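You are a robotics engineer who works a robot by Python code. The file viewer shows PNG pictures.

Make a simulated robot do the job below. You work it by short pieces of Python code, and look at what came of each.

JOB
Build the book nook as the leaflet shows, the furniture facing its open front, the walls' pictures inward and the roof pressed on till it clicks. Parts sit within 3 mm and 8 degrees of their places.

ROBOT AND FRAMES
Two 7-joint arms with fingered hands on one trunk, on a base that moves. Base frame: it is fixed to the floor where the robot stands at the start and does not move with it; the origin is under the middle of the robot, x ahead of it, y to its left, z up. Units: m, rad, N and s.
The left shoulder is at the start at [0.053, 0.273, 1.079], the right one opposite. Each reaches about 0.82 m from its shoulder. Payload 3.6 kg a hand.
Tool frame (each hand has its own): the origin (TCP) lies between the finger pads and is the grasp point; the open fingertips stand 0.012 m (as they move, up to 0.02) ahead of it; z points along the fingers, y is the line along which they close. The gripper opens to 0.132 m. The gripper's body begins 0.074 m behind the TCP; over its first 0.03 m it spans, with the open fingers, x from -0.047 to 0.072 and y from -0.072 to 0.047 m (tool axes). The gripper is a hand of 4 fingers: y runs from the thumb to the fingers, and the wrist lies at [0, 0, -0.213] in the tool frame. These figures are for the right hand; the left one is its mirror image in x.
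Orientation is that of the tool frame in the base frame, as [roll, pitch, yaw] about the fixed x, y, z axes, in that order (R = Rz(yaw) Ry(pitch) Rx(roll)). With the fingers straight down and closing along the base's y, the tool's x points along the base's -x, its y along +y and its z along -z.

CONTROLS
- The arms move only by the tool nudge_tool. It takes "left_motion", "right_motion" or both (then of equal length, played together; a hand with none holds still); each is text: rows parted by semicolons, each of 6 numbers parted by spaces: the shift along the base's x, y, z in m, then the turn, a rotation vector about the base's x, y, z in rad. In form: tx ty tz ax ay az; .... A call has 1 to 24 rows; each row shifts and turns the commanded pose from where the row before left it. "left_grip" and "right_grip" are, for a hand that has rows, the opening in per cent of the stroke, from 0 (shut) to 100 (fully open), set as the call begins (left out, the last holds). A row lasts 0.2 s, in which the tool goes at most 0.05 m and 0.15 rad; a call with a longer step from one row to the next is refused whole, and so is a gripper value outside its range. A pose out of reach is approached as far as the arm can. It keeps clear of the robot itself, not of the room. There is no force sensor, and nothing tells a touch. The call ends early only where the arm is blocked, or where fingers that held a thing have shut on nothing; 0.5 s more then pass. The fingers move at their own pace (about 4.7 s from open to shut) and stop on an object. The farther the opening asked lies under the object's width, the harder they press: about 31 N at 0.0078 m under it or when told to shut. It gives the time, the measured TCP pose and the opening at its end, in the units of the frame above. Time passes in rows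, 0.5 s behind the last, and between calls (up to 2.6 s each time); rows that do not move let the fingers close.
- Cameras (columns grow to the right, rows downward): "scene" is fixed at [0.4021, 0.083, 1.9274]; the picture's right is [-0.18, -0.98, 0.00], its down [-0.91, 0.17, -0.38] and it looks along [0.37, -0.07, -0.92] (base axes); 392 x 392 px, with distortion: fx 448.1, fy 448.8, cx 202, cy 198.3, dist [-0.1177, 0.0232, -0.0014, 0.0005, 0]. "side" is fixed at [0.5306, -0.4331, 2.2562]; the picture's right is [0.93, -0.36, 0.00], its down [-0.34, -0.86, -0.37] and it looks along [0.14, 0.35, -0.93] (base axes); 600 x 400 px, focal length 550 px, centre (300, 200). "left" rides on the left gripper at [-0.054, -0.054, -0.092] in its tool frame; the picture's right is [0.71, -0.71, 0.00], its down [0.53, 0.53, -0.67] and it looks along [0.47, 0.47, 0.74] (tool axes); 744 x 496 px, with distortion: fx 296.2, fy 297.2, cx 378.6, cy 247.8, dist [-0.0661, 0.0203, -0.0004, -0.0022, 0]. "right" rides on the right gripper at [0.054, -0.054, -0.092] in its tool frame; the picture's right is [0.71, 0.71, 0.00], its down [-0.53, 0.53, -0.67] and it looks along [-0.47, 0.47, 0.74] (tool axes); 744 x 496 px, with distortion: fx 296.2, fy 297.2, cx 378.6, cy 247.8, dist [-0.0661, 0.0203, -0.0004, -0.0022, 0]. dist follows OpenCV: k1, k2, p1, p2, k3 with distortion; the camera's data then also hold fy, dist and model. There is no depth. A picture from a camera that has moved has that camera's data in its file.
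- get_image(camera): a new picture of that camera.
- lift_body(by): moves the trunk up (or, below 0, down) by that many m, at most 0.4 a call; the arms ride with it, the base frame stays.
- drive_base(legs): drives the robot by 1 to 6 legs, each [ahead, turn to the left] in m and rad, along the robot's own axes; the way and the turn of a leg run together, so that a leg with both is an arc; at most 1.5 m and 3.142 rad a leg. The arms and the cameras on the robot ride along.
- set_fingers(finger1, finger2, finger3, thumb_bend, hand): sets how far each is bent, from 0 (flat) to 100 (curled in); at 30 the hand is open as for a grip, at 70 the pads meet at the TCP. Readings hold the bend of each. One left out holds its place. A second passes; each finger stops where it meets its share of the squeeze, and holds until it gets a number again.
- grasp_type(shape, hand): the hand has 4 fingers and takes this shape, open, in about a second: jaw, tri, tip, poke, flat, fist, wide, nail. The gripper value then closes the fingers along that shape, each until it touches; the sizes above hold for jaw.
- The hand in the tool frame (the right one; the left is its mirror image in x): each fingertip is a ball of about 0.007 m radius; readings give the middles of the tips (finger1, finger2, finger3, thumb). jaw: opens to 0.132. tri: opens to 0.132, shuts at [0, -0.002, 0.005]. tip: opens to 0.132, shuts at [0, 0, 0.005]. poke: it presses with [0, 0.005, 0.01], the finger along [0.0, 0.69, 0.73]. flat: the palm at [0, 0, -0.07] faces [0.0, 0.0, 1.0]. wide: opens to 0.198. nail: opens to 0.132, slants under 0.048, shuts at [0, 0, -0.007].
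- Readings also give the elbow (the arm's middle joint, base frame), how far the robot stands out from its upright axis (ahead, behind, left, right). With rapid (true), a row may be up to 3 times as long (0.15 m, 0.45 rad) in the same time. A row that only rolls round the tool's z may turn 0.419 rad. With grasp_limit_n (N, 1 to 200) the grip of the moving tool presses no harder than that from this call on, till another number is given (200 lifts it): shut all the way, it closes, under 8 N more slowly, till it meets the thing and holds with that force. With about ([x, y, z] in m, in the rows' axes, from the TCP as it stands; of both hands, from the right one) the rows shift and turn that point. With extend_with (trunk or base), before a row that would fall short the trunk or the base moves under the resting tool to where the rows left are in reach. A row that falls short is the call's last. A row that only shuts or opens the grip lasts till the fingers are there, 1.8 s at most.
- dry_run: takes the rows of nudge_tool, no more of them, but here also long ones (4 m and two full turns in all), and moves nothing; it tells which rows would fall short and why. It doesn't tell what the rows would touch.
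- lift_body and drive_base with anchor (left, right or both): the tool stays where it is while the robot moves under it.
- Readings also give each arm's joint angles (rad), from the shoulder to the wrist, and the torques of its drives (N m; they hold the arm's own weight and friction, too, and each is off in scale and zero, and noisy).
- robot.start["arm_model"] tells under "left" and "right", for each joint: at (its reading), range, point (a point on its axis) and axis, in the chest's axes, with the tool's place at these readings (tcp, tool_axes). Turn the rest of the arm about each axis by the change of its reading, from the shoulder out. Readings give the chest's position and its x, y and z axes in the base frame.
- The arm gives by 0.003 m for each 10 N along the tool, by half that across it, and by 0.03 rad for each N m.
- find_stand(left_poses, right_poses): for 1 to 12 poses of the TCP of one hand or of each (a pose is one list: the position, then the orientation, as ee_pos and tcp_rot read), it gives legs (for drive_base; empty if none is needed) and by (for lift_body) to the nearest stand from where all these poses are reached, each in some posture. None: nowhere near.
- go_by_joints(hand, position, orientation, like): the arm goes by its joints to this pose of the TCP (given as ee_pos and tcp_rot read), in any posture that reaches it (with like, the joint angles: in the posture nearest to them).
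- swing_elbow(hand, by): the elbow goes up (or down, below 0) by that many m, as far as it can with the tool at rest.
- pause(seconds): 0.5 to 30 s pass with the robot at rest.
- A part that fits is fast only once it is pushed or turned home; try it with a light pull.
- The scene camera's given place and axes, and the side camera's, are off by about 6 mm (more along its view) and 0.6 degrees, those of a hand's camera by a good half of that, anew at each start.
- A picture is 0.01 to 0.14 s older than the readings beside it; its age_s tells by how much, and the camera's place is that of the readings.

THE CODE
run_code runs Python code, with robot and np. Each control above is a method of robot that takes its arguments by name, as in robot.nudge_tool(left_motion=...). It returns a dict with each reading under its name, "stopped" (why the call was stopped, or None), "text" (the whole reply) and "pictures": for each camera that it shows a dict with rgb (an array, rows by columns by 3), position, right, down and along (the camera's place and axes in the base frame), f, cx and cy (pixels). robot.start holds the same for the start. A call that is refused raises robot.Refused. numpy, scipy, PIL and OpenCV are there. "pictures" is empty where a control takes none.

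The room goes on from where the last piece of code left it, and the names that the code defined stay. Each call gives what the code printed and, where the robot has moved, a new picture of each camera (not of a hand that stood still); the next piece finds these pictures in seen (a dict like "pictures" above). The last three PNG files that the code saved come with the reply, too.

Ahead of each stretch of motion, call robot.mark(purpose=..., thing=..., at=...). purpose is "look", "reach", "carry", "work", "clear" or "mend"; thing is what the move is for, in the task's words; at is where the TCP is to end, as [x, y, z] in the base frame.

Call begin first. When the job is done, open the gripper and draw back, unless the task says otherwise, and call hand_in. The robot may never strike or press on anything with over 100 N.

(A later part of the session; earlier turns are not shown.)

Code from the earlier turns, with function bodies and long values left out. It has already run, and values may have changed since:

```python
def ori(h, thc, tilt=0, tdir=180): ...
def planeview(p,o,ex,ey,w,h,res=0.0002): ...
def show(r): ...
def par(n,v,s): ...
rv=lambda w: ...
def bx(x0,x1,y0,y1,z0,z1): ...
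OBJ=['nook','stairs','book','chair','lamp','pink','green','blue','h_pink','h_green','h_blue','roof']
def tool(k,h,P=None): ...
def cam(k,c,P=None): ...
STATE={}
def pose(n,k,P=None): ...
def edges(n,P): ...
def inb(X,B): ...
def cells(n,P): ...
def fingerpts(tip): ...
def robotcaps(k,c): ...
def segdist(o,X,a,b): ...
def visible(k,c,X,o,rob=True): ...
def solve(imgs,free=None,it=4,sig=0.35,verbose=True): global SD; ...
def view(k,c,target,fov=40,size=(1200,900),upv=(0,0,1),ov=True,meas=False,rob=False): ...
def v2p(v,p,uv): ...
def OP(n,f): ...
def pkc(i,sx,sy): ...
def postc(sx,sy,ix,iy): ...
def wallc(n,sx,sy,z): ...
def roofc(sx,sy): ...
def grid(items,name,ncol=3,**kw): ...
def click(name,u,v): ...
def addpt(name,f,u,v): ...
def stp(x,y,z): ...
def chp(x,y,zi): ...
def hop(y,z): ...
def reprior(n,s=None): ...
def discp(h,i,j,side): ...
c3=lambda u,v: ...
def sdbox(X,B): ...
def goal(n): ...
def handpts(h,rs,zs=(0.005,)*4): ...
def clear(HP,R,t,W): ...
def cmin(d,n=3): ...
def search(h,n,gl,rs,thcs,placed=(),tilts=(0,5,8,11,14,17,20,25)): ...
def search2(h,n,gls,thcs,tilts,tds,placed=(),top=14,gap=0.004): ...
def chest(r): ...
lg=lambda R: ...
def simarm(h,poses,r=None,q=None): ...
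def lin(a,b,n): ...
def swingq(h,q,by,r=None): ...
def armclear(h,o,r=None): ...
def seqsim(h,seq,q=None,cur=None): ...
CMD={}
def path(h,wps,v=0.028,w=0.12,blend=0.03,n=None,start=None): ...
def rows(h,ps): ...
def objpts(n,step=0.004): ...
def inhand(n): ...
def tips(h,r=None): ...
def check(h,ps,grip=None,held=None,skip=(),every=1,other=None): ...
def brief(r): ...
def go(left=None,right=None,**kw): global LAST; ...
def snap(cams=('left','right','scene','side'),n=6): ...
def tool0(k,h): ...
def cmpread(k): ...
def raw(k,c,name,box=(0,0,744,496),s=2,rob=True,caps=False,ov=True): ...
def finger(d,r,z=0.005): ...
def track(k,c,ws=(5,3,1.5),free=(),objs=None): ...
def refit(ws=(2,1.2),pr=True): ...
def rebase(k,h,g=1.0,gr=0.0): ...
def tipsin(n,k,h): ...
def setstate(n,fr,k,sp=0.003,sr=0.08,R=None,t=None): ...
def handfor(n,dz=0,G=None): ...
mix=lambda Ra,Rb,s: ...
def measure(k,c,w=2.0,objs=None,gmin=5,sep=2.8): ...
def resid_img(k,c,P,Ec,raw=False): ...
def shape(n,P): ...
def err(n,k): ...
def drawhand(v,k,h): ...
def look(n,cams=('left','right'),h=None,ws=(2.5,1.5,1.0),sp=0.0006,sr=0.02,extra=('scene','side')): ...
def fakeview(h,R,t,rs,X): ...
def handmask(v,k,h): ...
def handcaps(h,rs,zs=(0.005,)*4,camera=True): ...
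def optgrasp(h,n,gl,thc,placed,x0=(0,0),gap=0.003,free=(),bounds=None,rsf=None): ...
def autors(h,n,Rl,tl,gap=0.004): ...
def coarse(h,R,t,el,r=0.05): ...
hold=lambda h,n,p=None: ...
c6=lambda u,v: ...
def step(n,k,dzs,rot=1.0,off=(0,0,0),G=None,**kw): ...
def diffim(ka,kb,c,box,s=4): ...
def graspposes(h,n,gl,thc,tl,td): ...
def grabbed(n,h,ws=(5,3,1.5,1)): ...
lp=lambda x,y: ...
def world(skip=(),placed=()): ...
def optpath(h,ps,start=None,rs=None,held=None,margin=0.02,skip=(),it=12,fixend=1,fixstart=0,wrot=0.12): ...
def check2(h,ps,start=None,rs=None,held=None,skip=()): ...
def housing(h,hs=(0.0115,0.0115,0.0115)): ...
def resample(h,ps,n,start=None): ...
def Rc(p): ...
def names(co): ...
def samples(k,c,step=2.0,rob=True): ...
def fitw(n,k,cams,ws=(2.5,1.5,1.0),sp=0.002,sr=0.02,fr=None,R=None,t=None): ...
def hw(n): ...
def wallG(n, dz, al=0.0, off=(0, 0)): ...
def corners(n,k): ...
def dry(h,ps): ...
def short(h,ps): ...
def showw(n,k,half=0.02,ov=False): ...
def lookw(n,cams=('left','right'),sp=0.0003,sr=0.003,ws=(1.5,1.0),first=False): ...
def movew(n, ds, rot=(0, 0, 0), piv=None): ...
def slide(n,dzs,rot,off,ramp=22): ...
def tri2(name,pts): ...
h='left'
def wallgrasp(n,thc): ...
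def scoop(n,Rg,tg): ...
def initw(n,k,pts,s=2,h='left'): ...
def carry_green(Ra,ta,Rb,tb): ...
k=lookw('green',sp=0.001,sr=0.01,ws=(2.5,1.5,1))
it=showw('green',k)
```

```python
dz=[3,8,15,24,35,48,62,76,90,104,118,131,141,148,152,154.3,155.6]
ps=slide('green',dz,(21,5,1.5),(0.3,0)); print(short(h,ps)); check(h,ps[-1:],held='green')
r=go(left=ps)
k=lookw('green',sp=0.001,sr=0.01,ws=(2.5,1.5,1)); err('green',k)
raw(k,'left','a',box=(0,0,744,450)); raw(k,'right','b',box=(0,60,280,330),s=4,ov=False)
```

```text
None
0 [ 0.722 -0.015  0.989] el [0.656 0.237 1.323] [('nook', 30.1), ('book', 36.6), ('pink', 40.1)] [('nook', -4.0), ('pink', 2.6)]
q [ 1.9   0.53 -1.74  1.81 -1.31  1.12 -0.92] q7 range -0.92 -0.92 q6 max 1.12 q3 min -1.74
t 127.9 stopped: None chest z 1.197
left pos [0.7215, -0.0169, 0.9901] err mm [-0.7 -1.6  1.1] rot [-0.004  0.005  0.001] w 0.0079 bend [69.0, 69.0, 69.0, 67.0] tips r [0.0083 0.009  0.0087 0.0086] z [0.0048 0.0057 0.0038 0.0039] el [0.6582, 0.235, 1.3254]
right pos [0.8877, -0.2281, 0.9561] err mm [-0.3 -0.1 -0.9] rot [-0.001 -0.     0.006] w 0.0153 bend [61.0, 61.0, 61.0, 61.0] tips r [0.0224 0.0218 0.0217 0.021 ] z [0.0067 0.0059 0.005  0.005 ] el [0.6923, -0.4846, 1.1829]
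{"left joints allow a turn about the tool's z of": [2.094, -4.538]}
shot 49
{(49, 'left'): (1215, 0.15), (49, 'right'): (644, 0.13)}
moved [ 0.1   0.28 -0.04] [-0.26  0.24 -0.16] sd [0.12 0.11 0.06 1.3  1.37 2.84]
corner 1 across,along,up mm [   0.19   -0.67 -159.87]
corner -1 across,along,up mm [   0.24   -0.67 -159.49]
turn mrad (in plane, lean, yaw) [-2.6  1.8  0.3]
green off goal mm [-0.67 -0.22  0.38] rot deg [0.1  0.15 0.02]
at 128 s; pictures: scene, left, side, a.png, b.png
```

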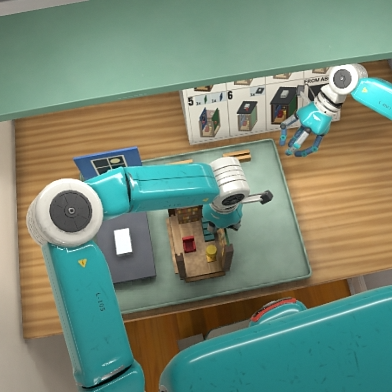

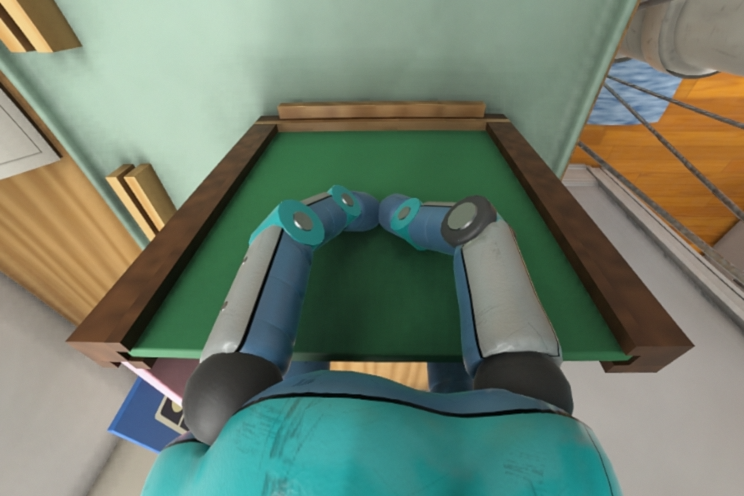

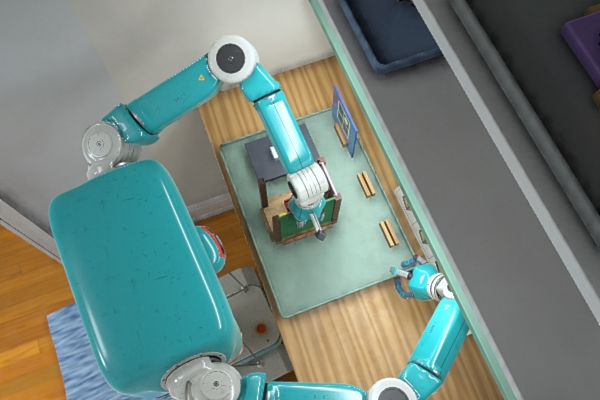

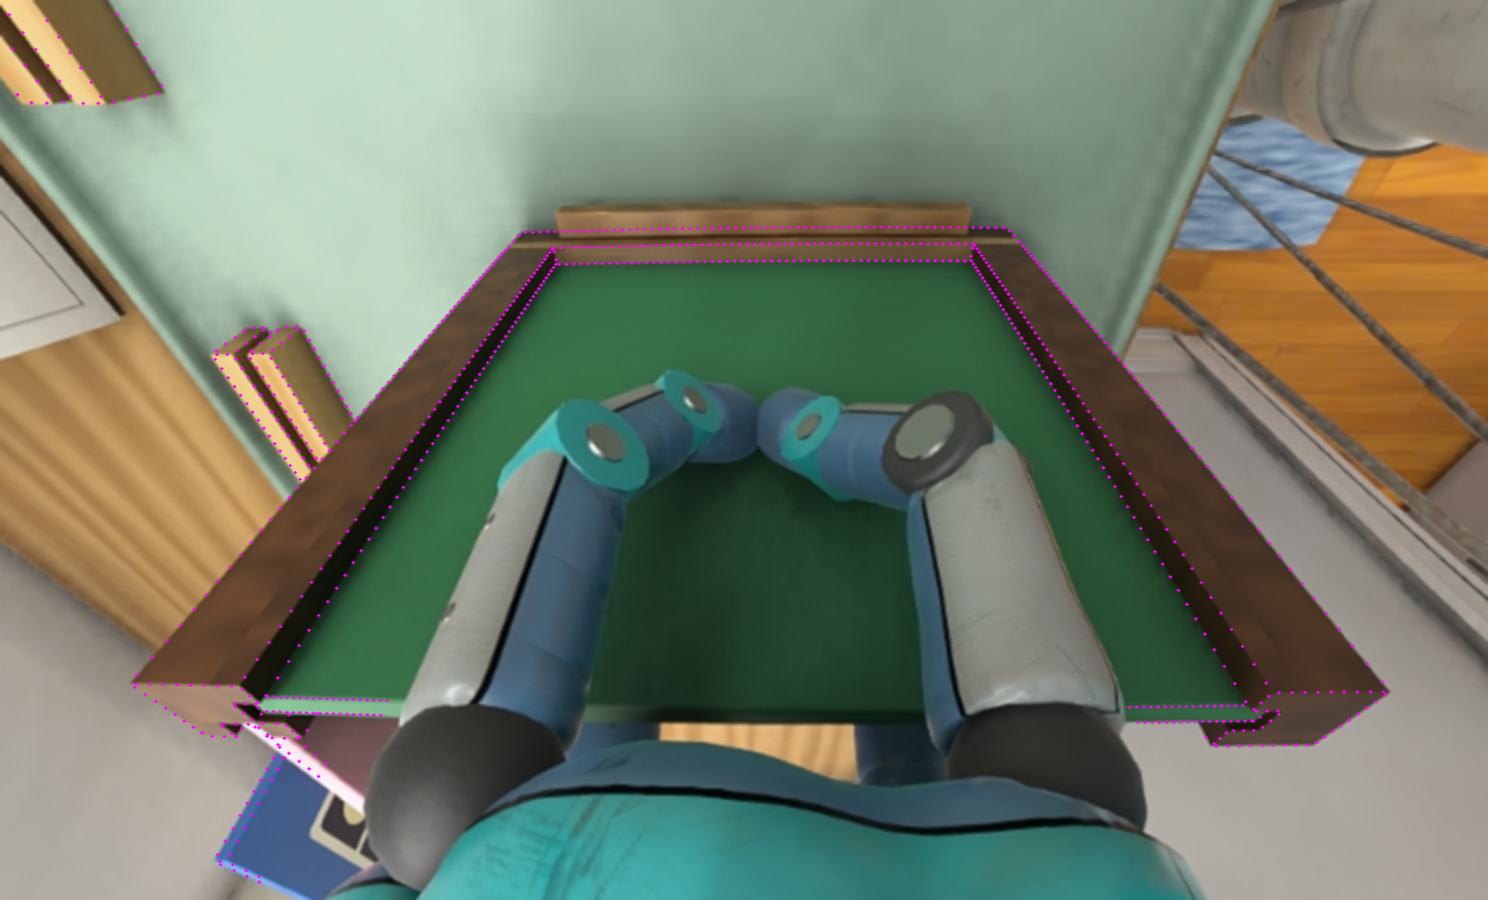

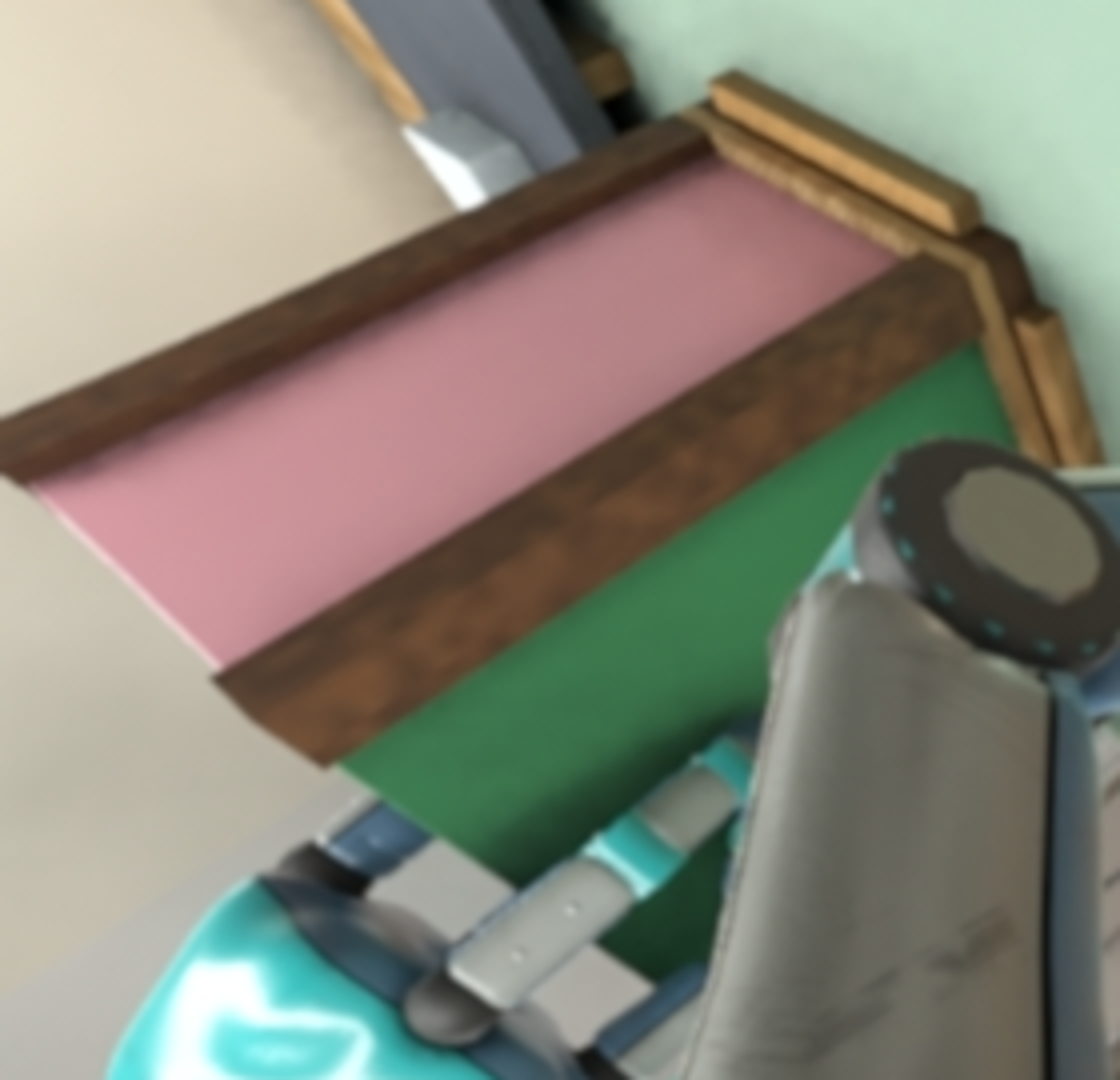

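```python
setstate('green','world',k)
Ra,ta=CMD[h]; Rg,tg=wallgrasp('blue',0)
pl=path(h,[(Ra,ta+[0,0,0.088]),(ori(h,-45,16,205),[0.79,0.07,1.098]),(ori(h,-4,27,198),[0.878,0.155,1.056])],v=0.027,w=0.13,blend=0.025)[:-2]
Rs=ori(h,0,25,195)
pl2=path(h,[(ori(h,0,28,197),[0.895,0.168,1.049]),(Rs,[0.9155,0.185,1.035]),(mix(Rs,Rg,0.45),[0.9182,0.203,0.998]),(Rg,tg)],v=0.015,w=0.075,blend=0.01,start=pl[-1])
print(len(pl),len(pl2))
def carry_blue(Ra,ta,Rb,tb):
    pa=path(h,[(Ra,ta+np.array([-0.02,0,1])*0.0285),(Ra,ta+[-0.005,-0.028,0.030])],v=0.011,blend=0.005,start=(Ra,ta))[:-4]
    return pa+path(h,[(ori(h,10,14,200),[0.912,0.185,1.012]),(ori(h,42,25,200),[0.885,0.16,1.048]),(ori(h,78,15,200),[0.82,0.14,1.10]),(mix(ori(h,90),Rb,0.7),[0.745,0.12,tb[2]+0.012]),(Rb,tb+[0,0,0.018]),(Rb,tb)],v=0.028,w=0.12,blend=0.022,start=pa[-1],n=19)
def chain(n,pre,Rg,tg,carry,G,rs0=0.028):
    W=world(); o=simarm(h,pre); HP=handpts(h,[rs0]*4)
    for (R,t),o_ in zip(pre,o): print(t.round(3),o_[7:].round(3),'fore %.1f'%(1000*armclear(h,o_)),cmin(clear(HP,R,t,W),2))
    sav=dict(STATE); Ro,to=pose(n,None); par('tmp_',np.r_[Rg.T@(to-tg),0,0,0],np.ones(6)); STATE[n]=('left','tmp_',Rg.T@Ro)
    Rb,tb=handfor(n,G=G); ps3=carry(Rg,tg,Rb,tb); W=world((n,)); Rl,tl=inhand(n); X=objpts(n)@Rl.T+tl; o=simarm(h,pre+ps3)[len(pre):]; HP=handpts(h,[0.01]*4); print('carry')
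    for (R,t),o_ in zip(ps3,o): print(t.round(3),o_[7:].round(3),'fore %.1f'%(1000*armclear(h,o_)),cmin(clear(HP,R,t,W),2),cmin(clear((X,X[:,0]*0),R,t,W),2))
    print(o[-1].round(2),max(np.linalg.norm(lg(b[0]@a[0].T)) for a,b in zip(pre+ps3,(pre+ps3)[1:])))
    STATE.clear(); STATE.update(sav); return ps3
ps3=chain('blue',pl+pl2,Rg,tg,carry_blue,wallG('blue',0.01,-0.018))
```

```text
16 13
[ 0.722 -0.015  0.999] [0.654 0.237 1.33 ] fore 123.6 [('green', 9.3), ('book', 28.4)]
[ 0.722 -0.015  1.019] [0.65 0.24 1.34] fore 116.2 [('green', 9.3), ('pink', 34.4)]
[ 0.722 -0.015  1.044] [0.644 0.244 1.353] fore 110.0 [('green', 9.3), ('nook', 39.0)]
[ 0.724 -0.013  1.067] [0.638 0.248 1.364] fore 107.7 [('green', 15.3), ('nook', 45.1)]
[ 0.73  -0.006  1.079] [0.632 0.254 1.373] fore 106.6 [('green', 22.6), ('nook', 43.7)]
[0.739 0.006 1.082] [0.627 0.262 1.379] fore 104.8 [('green', 24.5), ('nook', 38.1)]
[0.749 0.019 1.085] [0.622 0.268 1.384] fore 102.6 [('green', 28.0), ('nook', 37.0)]
[0.759 0.031 1.088] [0.618 0.274 1.389] fore 100.1 [('green', 34.4), ('pink', 38.7)]
[0.769 0.044 1.092] [0.613 0.278 1.394] fore 97.2 [('nook', 41.0), ('pink', 41.2)]
[0.779 0.056 1.095] [0.61  0.281 1.398] fore 93.7 [('pink', 41.2), ('nook', 41.9)]
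[0.79  0.069 1.095] [0.607 0.285 1.4  ] fore 88.8 [('pink', 37.9), ('nook', 41.5)]
[0.803 0.083 1.092] [0.605 0.291 1.399] fore 82.0 [('nook', 29.8), ('pink', 33.7)]
[0.818 0.097 1.085] [0.605 0.298 1.395] fore 74.3 [('nook', 18.9), ('pink', 22.5)]
[0.832 0.111 1.078] [0.606 0.304 1.391] fore 66.5 [('nook', 12.8), ('pink', 21.8)]
[0.847 0.125 1.071] [0.607 0.309 1.386] fore 59.4 [('nook', 14.0), ('pink', 24.6)]
[0.861 0.139 1.064] [0.608 0.313 1.38 ] fore 53.2 [('nook', 21.0), ('pink', 33.1)]
[0.865 0.142 1.062] [0.609 0.314 1.379] fore 51.2 [('nook', 23.5), ('pink', 35.4)]
[0.873 0.149 1.059] [0.61  0.316 1.375] fore 47.5 [('nook', 28.1), ('blue', 33.6)]
[0.884 0.158 1.054] [0.612 0.319 1.37 ] fore 43.5 [('blue', 23.1), ('shelf', 31.5)]
[0.894 0.167 1.049] [0.614 0.321 1.364] fore 39.3 [('blue', 16.2), ('shelf', 27.3)]
[0.904 0.175 1.043] [0.617 0.323 1.356] fore 32.5 [('blue', 10.4), ('shelf', 20.5)]
[0.913 0.183 1.035] [0.621 0.325 1.347] fore 26.8 [('blue', 8.7), ('shelf', 14.7)]
[0.916 0.19  1.024] [0.625 0.327 1.336] fore 25.8 [('blue', 8.5), ('shelf', 13.9)]
[0.917 0.197 1.011] [0.63  0.328 1.323] fore 27.4 [('blue', 9.3), ('shelf', 18.2)]
[0.918 0.202 0.999] [0.635 0.326 1.31 ] fore 29.5 [('blue', 9.6), ('shelf', 25.4)]
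[0.919 0.205 0.99 ] [0.641 0.322 1.297] fore 30.2 [('blue', 9.7), ('shelf', 30.7)]
[0.92  0.208 0.983] [0.647 0.316 1.284] fore 32.0 [('blue', 9.6), ('shelf', 36.0)]
[0.92  0.21  0.977] [0.652 0.309 1.272] fore 34.8 [('blue', 9.6), ('shelf', 40.9)]
[0.921 0.21  0.974] [0.654 0.305 1.267] fore 36.7 [('blue', 9.5), ('shelf', 43.6)]
carry
[0.921 0.21  0.978] [0.654 0.305 1.269] fore 33.3 [('shelf', 39.5), ('h_blue', 75.7)] [('h_blue', 0.2), ('table', 4.1)]
[0.92  0.21  0.987] [0.653 0.306 1.273] fore 26.5 [('shelf', 31.2), ('h_blue', 84.0)] [('h_blue', 0.4), ('table', 12.3)]
[0.92  0.21  0.997] [0.652 0.306 1.279] fore 17.5 [('shelf', 20.5), ('h_blue', 94.7)] [('h_blue', 1.6), ('table', 23.0)]
[0.919 0.206 1.   ] [0.648 0.311 1.288] fore 16.2 [('shelf', 18.3), ('h_blue', 96.9)] [('h_blue', 3.8), ('table', 24.9)]
[0.916 0.197 1.005] [0.642 0.315 1.303] fore 15.3 [('shelf', 14.9), ('nook', 99.3)] [('h_blue', 9.0), ('table', 29.3)]
[0.912 0.187 1.012] [0.636 0.314 1.321] fore 17.5 [('shelf', 11.6), ('nook', 85.6)] [('h_blue', 17.5), ('table', 37.2)]
[0.906 0.18  1.019] [0.631 0.314 1.336] fore 19.5 [('shelf', 8.7), ('nook', 77.1)] [('h_blue', 26.9), ('table', 48.0)]
[0.901 0.174 1.027] [0.626 0.313 1.348] fore 21.3 [('shelf', 9.1), ('nook', 71.1)] [('h_blue', 34.3), ('table', 55.3)]
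[0.895 0.169 1.035] [0.621 0.311 1.36 ] fore 25.3 [('shelf', 13.3), ('nook', 66.6)] [('h_blue', 42.0), ('table', 61.3)]
[0.889 0.163 1.043] [0.616 0.306 1.372] fore 31.9 [('shelf', 19.9), ('nook', 63.7)] [('h_blue', 50.2), ('roof', 64.7)]
[0.88  0.159 1.052] [0.612 0.303 1.381] fore 35.9 [('shelf', 23.9), ('nook', 61.9)] [('roof', 59.0), ('h_blue', 60.3)]
[0.867 0.155 1.062] [0.606 0.304 1.389] fore 37.0 [('shelf', 25.1), ('nook', 55.7)] [('roof', 55.8), ('h_blue', 72.7)]
[0.855 0.151 1.072] [0.601 0.306 1.397] fore 40.3 [('shelf', 28.4), ('nook', 52.3)] [('roof', 61.5), ('nook', 73.2)]
[0.842 0.147 1.083] [0.594 0.309 1.404] fore 46.1 [('shelf', 34.3), ('nook', 50.1)] [('roof', 62.1), ('nook', 64.9)]
[0.829 0.143 1.093] [0.587 0.312 1.41 ] fore 52.8 [('shelf', 40.9), ('nook', 52.7)] [('nook', 56.7), ('roof', 65.3)]
[0.813 0.138 1.107] [0.579 0.315 1.418] fore 59.7 [('shelf', 47.8), ('nook', 60.2)] [('nook', 48.4), ('pink', 61.7)]
[0.792 0.133 1.127] [0.571 0.319 1.425] fore 69.9 [('shelf', 58.0), ('nook', 75.5)] [('nook', 39.8), ('pink', 52.9)]
[0.771 0.127 1.148] [0.562 0.323 1.432] fore 83.7 [('shelf', 60.2), ('nook', 95.1)] [('nook', 31.6), ('pink', 44.3)]
[0.751 0.12  1.167] [0.554 0.324 1.439] fore 99.5 [('shelf', 70.0), ('nook', 116.2)] [('nook', 28.0), ('pink', 39.4)]
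[0.734 0.102 1.176] [0.551 0.318 1.445] fore 114.5 [('shelf', 84.3), ('nook', 129.7)] [('nook', 25.3), ('pink', 31.4)]
[0.725 0.088 1.172] [0.553 0.311 1.448] fore 119.2 [('shelf', 92.7), ('nook', 129.3)] [('nook', 20.6), ('pink', 22.5)]
[0.724 0.087 1.162] [0.556 0.31  1.445] fore 114.4 [('shelf', 93.7), ('nook', 120.1)] [('nook', 10.0), ('pink', 11.9)]
[ 2.33  0.91 -1.94  1.83 -0.81  1.26  1.76  0.56  0.31  1.45] 0.12881123385301038
at 128 s; pictures: none, as the robot has not moved
```

```python
pl=path(h,[(Ra,ta+[0,0,0.090]),(ori(h,-45,16,203),[0.79,0.078,1.102]),(ori(h,-2,28,194),[0.886,0.172,1.055])],v=0.03,w=0.135,blend=0.025,n=16)[:-2]
Rs=ori(h,0,25,192)
pl2=path(h,[(ori(h,0,28,193),[0.895,0.18,1.05]),(Rs,[0.9155,0.194,1.035]),(mix(Rs,Rg,0.45),[0.9182,0.206,0.998]),(Rg,tg)],v=0.016,w=0.085,blend=0.008,start=pl[-1],n=11)[1:]
ps=pl+pl2; print(len(ps)); check2(h,ps,rs=[0.028]*4); print(short(h,ps))
```

```text
24
0 [ 0.722 -0.015  1.001] step 12 0.00 el [0.238 1.331] [('green', 9.3), ('book', 24.3)] 
1 [ 0.722 -0.015  1.026] step 24 0.00 el [0.241 1.344] [('green', 9.3), ('pink', 32.8)] 
2 [ 0.722 -0.015  1.057] step 31 0.00 el [0.245 1.359] [('green', 9.2), ('nook', 38.1)] 
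3 [ 0.727 -0.009  1.078] step 22 0.06 el [0.252 1.371] [('green', 13.1), ('nook', 43.7)] 
4 [0.737 0.005 1.084] step 19 0.13 el [0.262 1.378] [('green', 23.3), ('nook', 41.0)] 
5 [0.749 0.021 1.088] step 20 0.14 el [0.272 1.385] [('green', 27.5), ('nook', 39.1)] 
6 [0.76  0.037 1.092] step 20 0.14 el [0.279 1.391] [('green', 33.7), ('pink', 41.5)] 
7 [0.772 0.053 1.096] step 20 0.14 el [0.286 1.396] [('pink', 42.8), ('nook', 43.5)] 
8 [0.783 0.068 1.099] step 20 0.14 el [0.291 1.4  ] [('pink', 43.8), ('nook', 44.4)] 
9 [0.797 0.085 1.098] step 22 0.14 el [0.298 1.4  ] [('nook', 38.5), ('pink', 40.4)] 
10 [0.814 0.102 1.09 ] step 25 0.14 el [0.307 1.396] [('nook', 24.8), ('pink', 30.4)] 
11 [0.831 0.119 1.082] step 26 0.14 el [0.316 1.39 ] [('nook', 20.3), ('pink', 28.9)] 
12 [0.849 0.135 1.073] step 26 0.14 el [0.323 1.384] [('nook', 21.4), ('pink', 31.7)] 
13 [0.866 0.152 1.065] step 26 0.14 el [0.329 1.377] [('nook', 25.9), ('pink', 38.5)] 
14 [0.879 0.165 1.058] step 19 0.09 el [0.333 1.37 ] [('blue', 29.6), ('shelf', 34.2)] 
15 [0.89  0.175 1.052] step 17 0.08 el [0.336 1.364] [('blue', 20.7), ('shelf', 30.3)] 
16 [0.902 0.185 1.045] step 16 0.03 el [0.337 1.356] [('blue', 13.0), ('shelf', 23.1)] 
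17 [0.913 0.192 1.036] step 16 0.03 el [0.337 1.345] [('blue', 9.3), ('shelf', 15.4)] 
18 [0.916 0.198 1.022] step 16 0.07 el [0.336 1.332] [('blue', 7.9), ('shelf', 14.2)] 
19 [0.918 0.203 1.007] step 17 0.08 el [0.333 1.317] [('blue', 9.0), ('shelf', 15.9)] 
20 [0.919 0.207 0.994] step 13 0.08 el [0.328 1.302] [('blue', 9.5), ('shelf', 23.0)] 
21 [0.92  0.208 0.985] step 9 0.09 el [0.319 1.287] [('blue', 9.6), ('shelf', 30.5)] 
22 [0.92  0.21  0.978] step 7 0.07 el [0.311 1.274] [('blue', 9.6), ('fore', 34.6)] 
23 [0.921 0.21  0.974] step 4 0.03 el [0.305 1.266] [('blue', 9.5), ('fore', 36.7)] 
q [ 1.69  0.69 -1.87  1.   -1.1   1.23 -0.34] min [ 1.69  0.54 -2.01  1.   -1.62  0.9  -0.98] max [ 2.13  0.9  -1.66  1.85 -1.1   1.25  0.35]
None
at 128 s; pictures: scene, side
```

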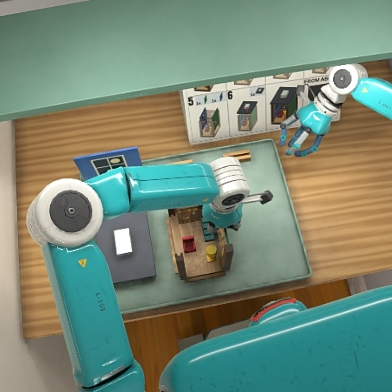

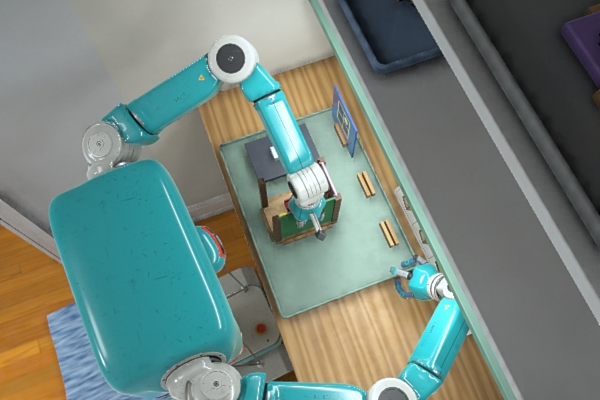

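```python
robot.mark(purpose='clear',thing='green side wall',at=[0.722,-0.015,1.08])
LAST=robot.set_fingers(hand='left',finger1=60,finger2=60,finger3=60,thumb_bend=60); brief(LAST)
assert tips('left')[0].min()>0.018
k=snap(); track(k,h,(4,2,1.2),objs=[o for o in OBJ if o!='green']); fitw('green',k,('left','right'),ws=(2,1.2,1),sp=0.0006,sr=0.005); err('green',k)
robot.mark(purpose='reach',thing='blue side wall',at=[float(x) for x in tg.round(4)])
r=go(left=ps,left_grip=37)
k=snap()
for c in('left','right'): track(k,c,(4,2,1.2))
print(tipsin('blue',k,h)); R,t=tool(k,h); print(lg(R@Rg.T),t-tg)
raw(k,'left','a')
```

```text
t 129.1 stopped: None chest z 1.197
left pos [0.7217, -0.0169, 0.9906] err mm [-0.5 -1.6  1.6] rot [-0.004  0.005  0.001] w 0.0177 bend [60.0, 60.0, 60.0, 60.0] tips r [0.0225 0.0229 0.0232 0.0226] z [0.0052 0.0053 0.0053 0.0053] el [0.6551, 0.2342, 1.3256]
right pos [0.8877, -0.2281, 0.9561] err mm [-0.3 -0.1 -0.9] rot [-0.001 -0.     0.006] w 0.0153 bend [61.0, 61.0, 61.0, 61.0] tips r [0.0224 0.0218 0.0217 0.021 ] z [0.0067 0.0059 0.005  0.005 ] el [0.6923, -0.4846, 1.1829]
shot 50
{(50, 'left'): (1054, 0.18), (50, 'right'): (645, 0.12)}
moved [ 0.62 -0.41  0.14] [ 0.05 -0.06  0.14] sd [0.24 0.12 0.11 1.32 1.44 2.57]
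green off goal mm [-0.05 -0.62  0.52] rot deg [0.15 0.09 0.16]
t 134.3 stopped: None chest z 1.1988
left pos [0.9207, 0.2089, 0.9731] err mm [ 0.1 -1.6 -1.2] rot [-0.005 -0.001  0.002] w 0.0478 bend [55.0, 55.0, 55.0, 55.0] tips r [0.0305 0.0306 0.0313 0.0307] z [0.0061 0.0055 0.0049 0.0046] el [0.6538, 0.3108, 1.2653]
right pos [0.8876, -0.2281, 0.9562] err mm [-0.4 -0.1 -0.8] rot [-0.001 -0.     0.006] w 0.0153 bend [61.0, 61.0, 61.0, 61.0] tips r [0.0224 0.0218 0.0217 0.021 ] z [0.0067 0.0059 0.005  0.005 ] el [0.6923, -0.4846, 1.1829]
{"left joints allow a turn about the tool's z of": [2.618, -3.491]}
shot 51
[[ 0.0217  0.0202  0.0983]
 [-0.0223  0.0201  0.0993]
 [-0.0218 -0.0237  0.1001]
 [ 0.0219 -0.0224  0.0999]]
[-0.0027  0.0018  0.0007] [-0.0009 -0.001  -0.0009]
at 134 s; pictures: scene, left, side, a.png
```

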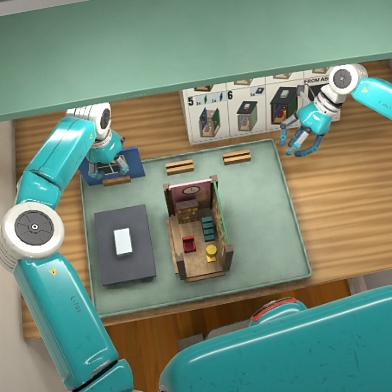

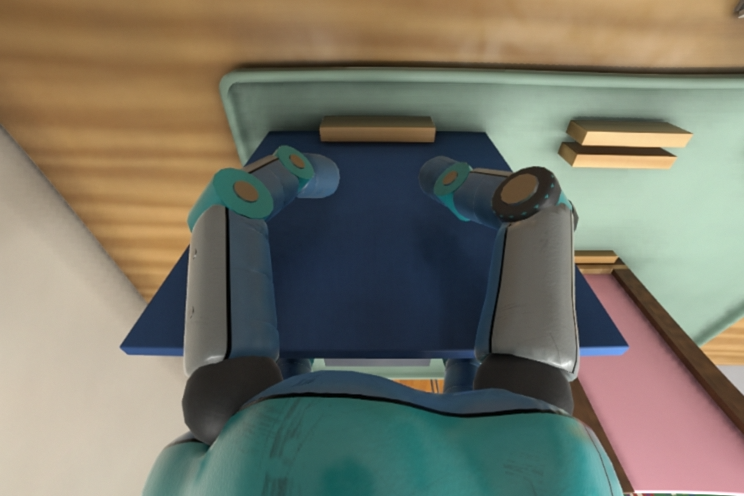

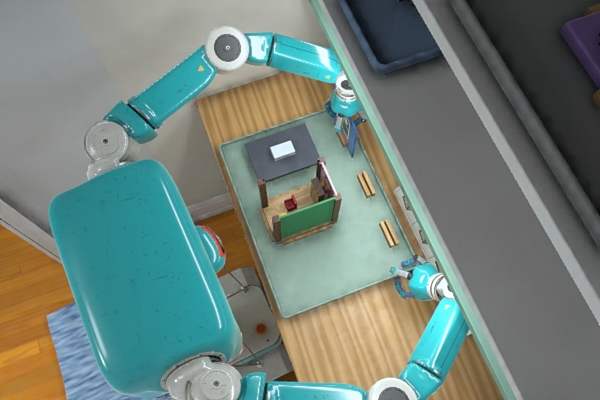

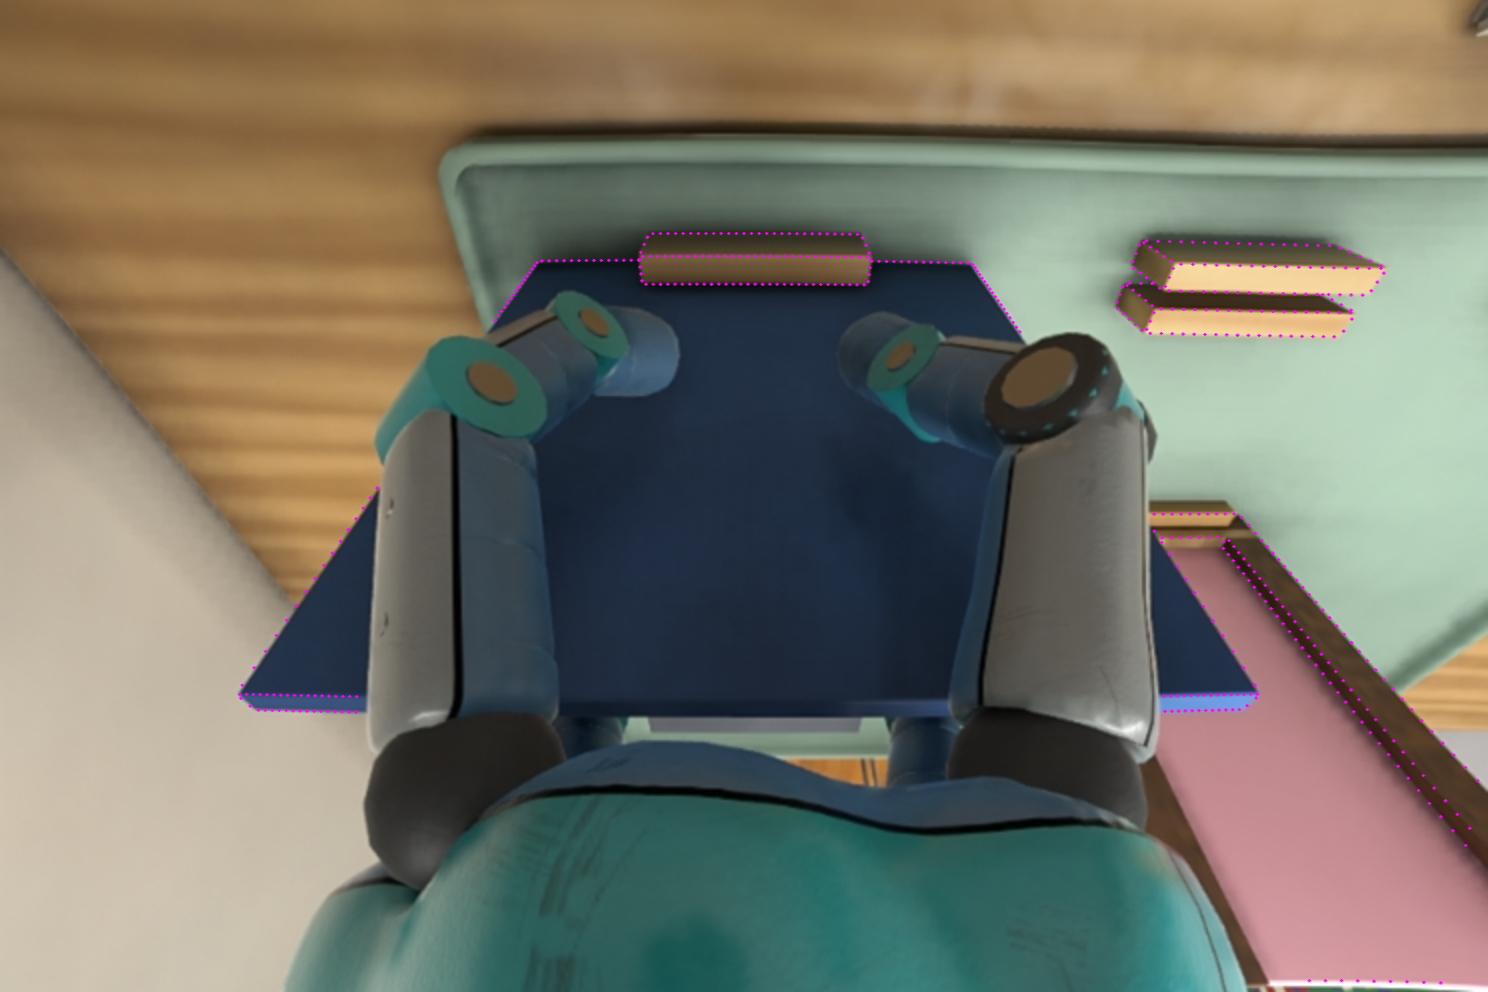

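```python
p_=(CMD[h][0],CMD[h][1]+[0.0005,0.001,0])
r=go(left=[p_]*9,left_grip=0,grasp_limit_n=20)
k=snap(); track(k,h,(4,2,1.2),objs=[o for o in OBJ if o!='blue'])
raw(k,'left','a',ov=False)
```

```text
t 136.6 stopped: None chest z 1.1988
left pos [0.9215, 0.2108, 0.9736] err mm [ 0.4 -0.7 -0.7] rot [-0.002  0.     0.002] w 0.0075 bend [70.0, 69.0, 69.0, 68.0] tips r [0.0076 0.0107 0.009  0.0075] z [0.0045 0.005  0.0048 0.0037] el [0.6538, 0.3073, 1.2687]
right pos [0.8877, -0.228, 0.9561] err mm [-0.3  0.  -0.9] rot [-0.001 -0.     0.006] w 0.0153 bend [61.0, 61.0, 61.0, 61.0] tips r [0.0224 0.0218 0.0217 0.021 ] z [0.0067 0.0059 0.005  0.005 ] el [0.6923, -0.4846, 1.1829]
{"left joints allow a turn about the tool's z of": [2.618, -3.491]}
shot 52
at 137 s; pictures: scene, left, side, a.png
```

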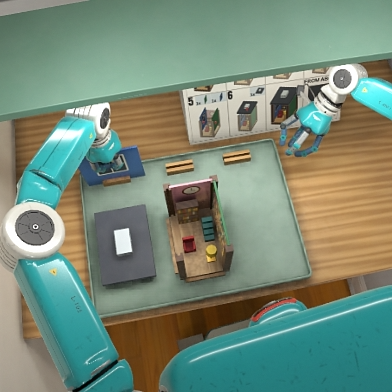

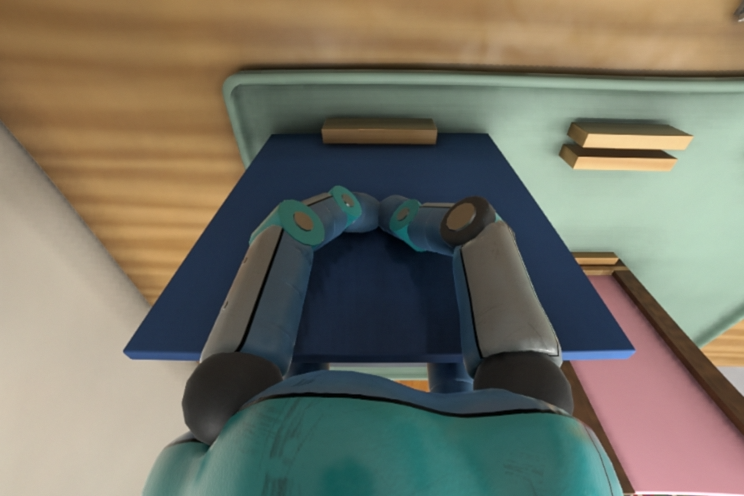

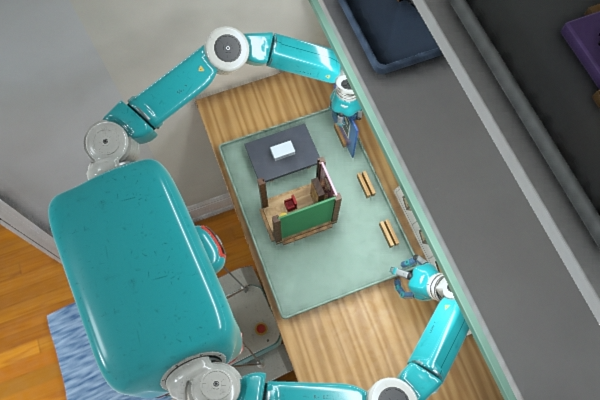

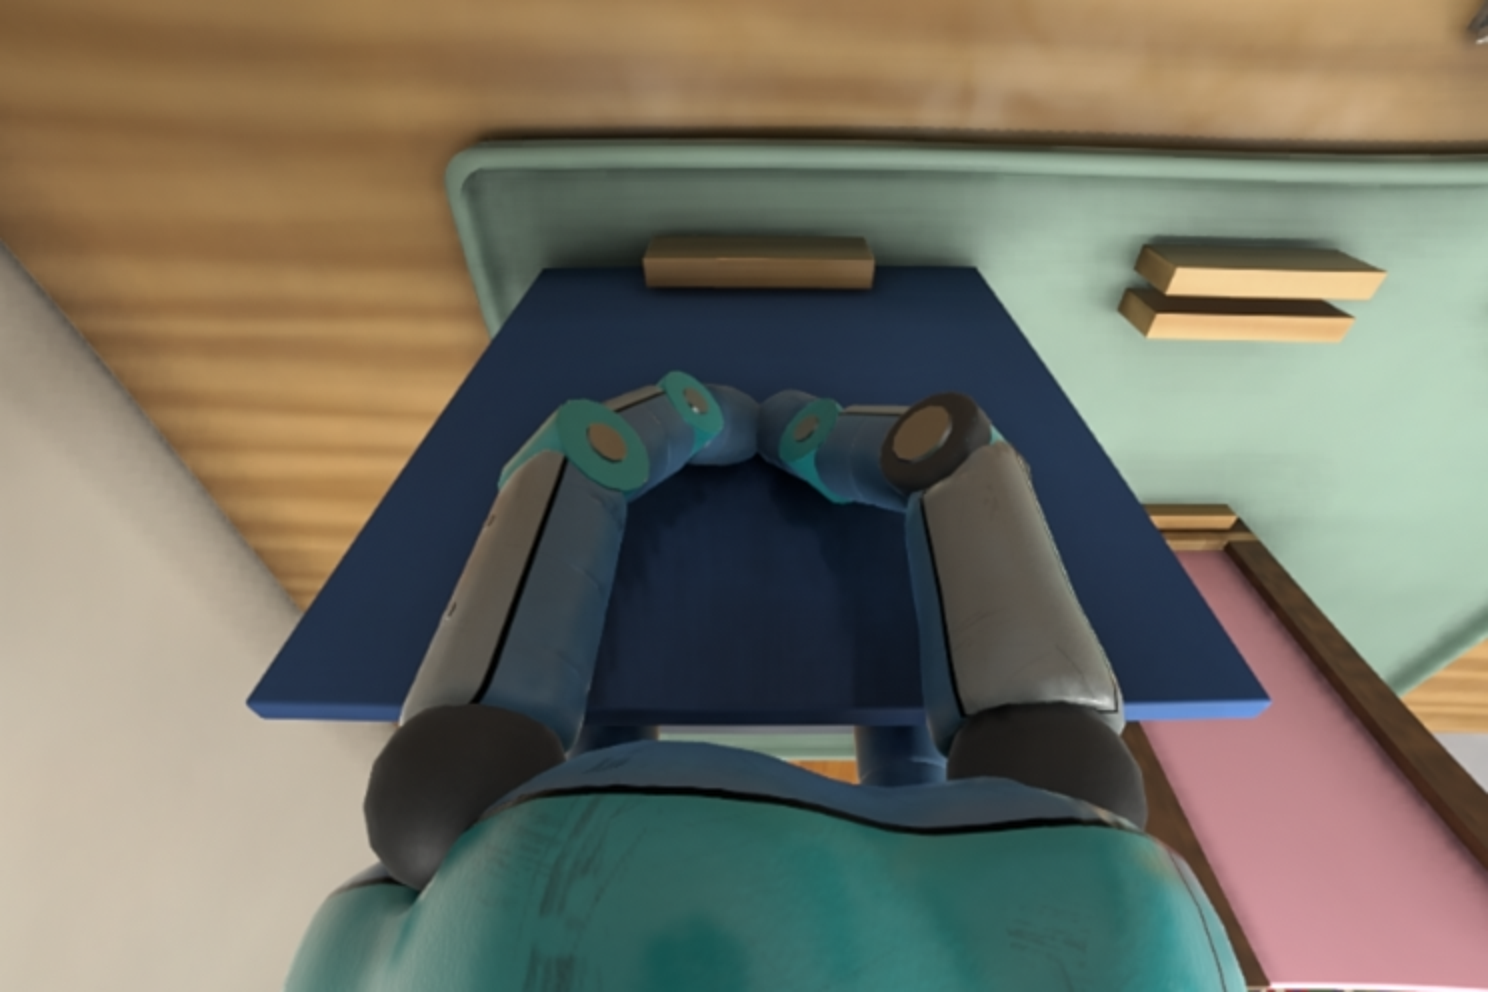

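```python
initw('blue',k,[(247,701),(1271,700),(543,268),(976,267)])
fitw('blue',k,(h,),ws=(2,1.2,1),sp=0.001)
print(tipsin('blue',k,h)); R,t=pose('blue',k); print(t,lg(R))
def carry_blue(Ra,ta,Rb,tb):
    pa=path(h,[(Ra,ta+np.array([-0.02,0,1])*0.0285),(Ra,ta+[-0.005,-0.028,0.029])],v=0.011,blend=0.005,start=(Ra,ta))[:-3]
    return pa+path(h,[(ori(h,10,14,196),[0.909,0.187,1.008]),(ori(h,42,23,196),[0.88,0.163,1.042]),(ori(h,78,14,200),[0.82,0.142,1.10]),(mix(ori(h,90),Rb,0.7),[0.745,0.12,tb[2]+0.012]),(Rb,tb+[0,0,0.018]),(Rb,tb)],v=0.028,w=0.12,blend=0.022,start=pa[-1],n=19)
Rb,tb=handfor('blue',G=wallG('blue',0.009,-0.018))
ps3=carry_blue(*CMD[h],Rb,tb); check2(h,ps3,held='blue'); print(short(h,ps3))
```

```text
{(52, 'left'): (549, 0.12)}
{(52, 'left'): (869, 0.12)}
moved [-0.34 -0.13 -0.38] [ 0.03 -0.   -0.08] sd [0.08 0.08 0.03 0.94 0.98 1.74]
[[ 0.0063  0.0052  0.0991]
 [-0.0074  0.0072  0.0986]
 [-0.0054 -0.0066  0.0988]
 [ 0.0058 -0.0053  0.0999]]
[0.9223 0.2101 0.8699] [-0.0025 -0.0255  0.0103]
0 [0.921 0.211 0.978] step 4 0.00 el [0.308 1.265] [('fore', 34.1), ('shelf', 39.5)] [('h_blue', -0.3)]
1 [0.921 0.211 0.987] step 8 0.00 el [0.308 1.27 ] [('fore', 27.3), ('shelf', 31.2)] [('h_blue', -0.1)]
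2 [0.921 0.211 0.997] step 11 0.00 el [0.309 1.276] [('fore', 18.2), ('shelf', 20.5)] [('h_blue', 0.0)]
3 [0.92  0.206 1.003] step 8 0.00 el [0.307 1.279] [('fore', 13.4), ('shelf', 15.0)] [('h_blue', 5.2)]
4 [0.918 0.203 1.004] step 4 0.05 el [0.313 1.286] [('fore', 13.6), ('shelf', 14.5)] [('h_blue', 9.2)]
5 [0.914 0.196 1.006] step 8 0.10 el [0.32 1.3 ] [('shelf', 14.2), ('fore', 16.0)] [('h_blue', 10.3)]
6 [0.909 0.188 1.009] step 10 0.12 el [0.324 1.315] [('shelf', 14.2), ('fore', 21.7)] [('h_blue', 13.2)]
7 [0.903 0.182 1.015] step 11 0.12 el [0.325 1.328] [('shelf', 13.3), ('fore', 24.5)] [('h_blue', 19.1)]
8 [0.897 0.177 1.022] step 11 0.13 el [0.326 1.339] [('shelf', 13.1), ('fore', 25.6)] [('h_blue', 25.5)]
9 [0.89  0.172 1.03 ] step 11 0.13 el [0.325 1.35 ] [('shelf', 14.3), ('fore', 28.9)] [('h_blue', 32.8)]
10 [0.884 0.166 1.037] step 11 0.13 el [0.323 1.36 ] [('shelf', 18.5), ('fore', 34.4)] [('h_blue', 40.8)]
11 [0.875 0.162 1.047] step 14 0.12 el [0.321 1.369] [('shelf', 23.3), ('fore', 37.4)] [('roof', 49.6)]
12 [0.864 0.157 1.058] step 17 0.13 el [0.321 1.377] [('shelf', 25.2), ('fore', 37.4)] [('roof', 48.7)]
13 [0.852 0.153 1.069] step 17 0.13 el [0.321 1.385] [('shelf', 25.9), ('fore', 39.6)] [('roof', 52.9)]
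14 [0.84  0.149 1.081] step 17 0.13 el [0.322 1.393] [('shelf', 29.1), ('fore', 44.5)] [('roof', 59.6)]
15 [0.828 0.145 1.092] step 17 0.13 el [0.323 1.4  ] [('shelf', 34.5), ('fore', 50.2)] [('nook', 57.7)]
16 [0.813 0.14  1.107] step 22 0.11 el [0.325 1.408] [('shelf', 40.4), ('nook', 55.7)] [('nook', 49.4)]
17 [0.792 0.134 1.126] step 29 0.09 el [0.328 1.416] [('shelf', 48.2), ('nook', 65.1)] [('nook', 40.3)]
18 [0.771 0.128 1.146] step 30 0.09 el [0.33  1.423] [('shelf', 58.0), ('nook', 81.6)] [('nook', 31.8)]
19 [0.75  0.119 1.165] step 29 0.08 el [0.331 1.43 ] [('shelf', 63.1), ('fore', 98.1)] [('nook', 27.6)]
20 [0.733 0.101 1.173] step 26 0.03 el [0.324 1.437] [('shelf', 74.9), ('fore', 112.9)] [('nook', 23.8)]
21 [0.725 0.088 1.169] step 17 0.00 el [0.317 1.439] [('shelf', 87.2), ('fore', 117.6)] [('nook', 19.6)]
22 [0.724 0.087 1.159] step 11 0.00 el [0.316 1.436] [('shelf', 93.1), ('fore', 113.0)] [('nook', 9.0)]
q [ 2.28  0.92 -1.88  1.84 -0.86  1.29  1.8 ] min [ 1.67  0.69 -2.03  1.   -1.48  0.94 -0.34] max [ 2.29  0.97 -1.82  1.84 -0.84  1.34  1.8 ]
None
at 137 s; pictures: scene, side
```

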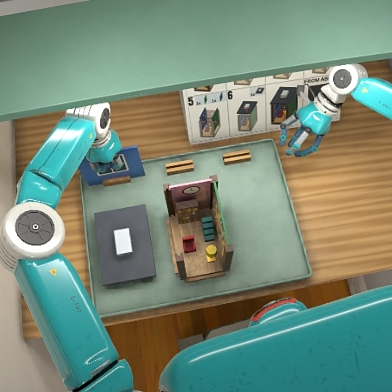

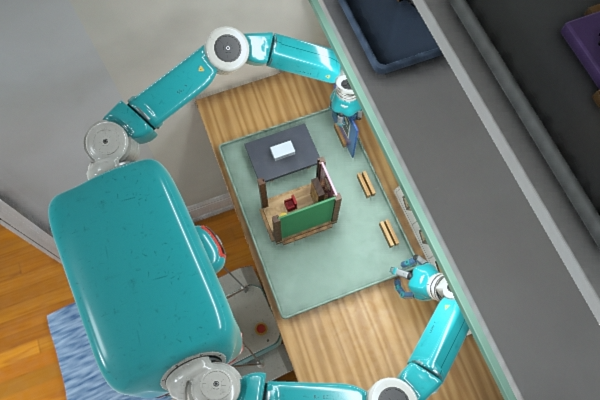

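```python
robot.mark(purpose='carry',thing='blue side wall',at=[float(x) for x in handfor('blue')[1].round(4)])
r=go(left=ps3)
k=lookw('blue',first=True,sp=0.001,sr=0.01)
raw(k,'left','a',box=(0,0,744,400)); raw(k,'right','b',box=(0,130,250,400),s=4)
```

```text
t 141.7 stopped: None chest z 1.1989
left pos [0.7227, 0.085, 1.1589] err mm [-1.6 -2.1  0.2] rot [0.002 0.004 0.002] w 0.0072 bend [70.0, 69.0, 69.0, 68.0] tips r [0.0076 0.0107 0.009  0.0075] z [0.0045 0.005  0.0048 0.0037] el [0.5602, 0.3108, 1.442]
right pos [0.8877, -0.2281, 0.9561] err mm [-0.3 -0.1 -0.9] rot [-0.001 -0.     0.006] w 0.0153 bend [61.0, 61.0, 61.0, 61.0] tips r [0.0224 0.0218 0.0217 0.021 ] z [0.0067 0.0059 0.005  0.005 ] el [0.6923, -0.4846, 1.1829]
{"left joints allow a turn about the tool's z of": [5.061, -1.745]}
shot 53
{(53, 'left'): (1070, 0.16)}
moved [-0.12 -1.32  0.05] [ 0.77 -0.05 -0.36] sd [0.08 0.08 0.03 0.99 1.02 1.99]
{(53, 'left'): (1062, 0.15), (53, 'right'): (733, 0.13)}
moved [-0.   -0.01  0.01] [-0.03 -0.04  0.07] sd [0.08 0.07 0.03 0.89 0.88 1.58]
corner 1 across,along,up mm [ 0.62 -0.67 11.51]
corner -1 across,along,up mm [ 1.43 -0.66  9.54]
turn mrad (in plane, lean, yaw) [ 13.4 -12.1   5.4]
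at 142 s; pictures: scene, left, side, a.png, b.png
```

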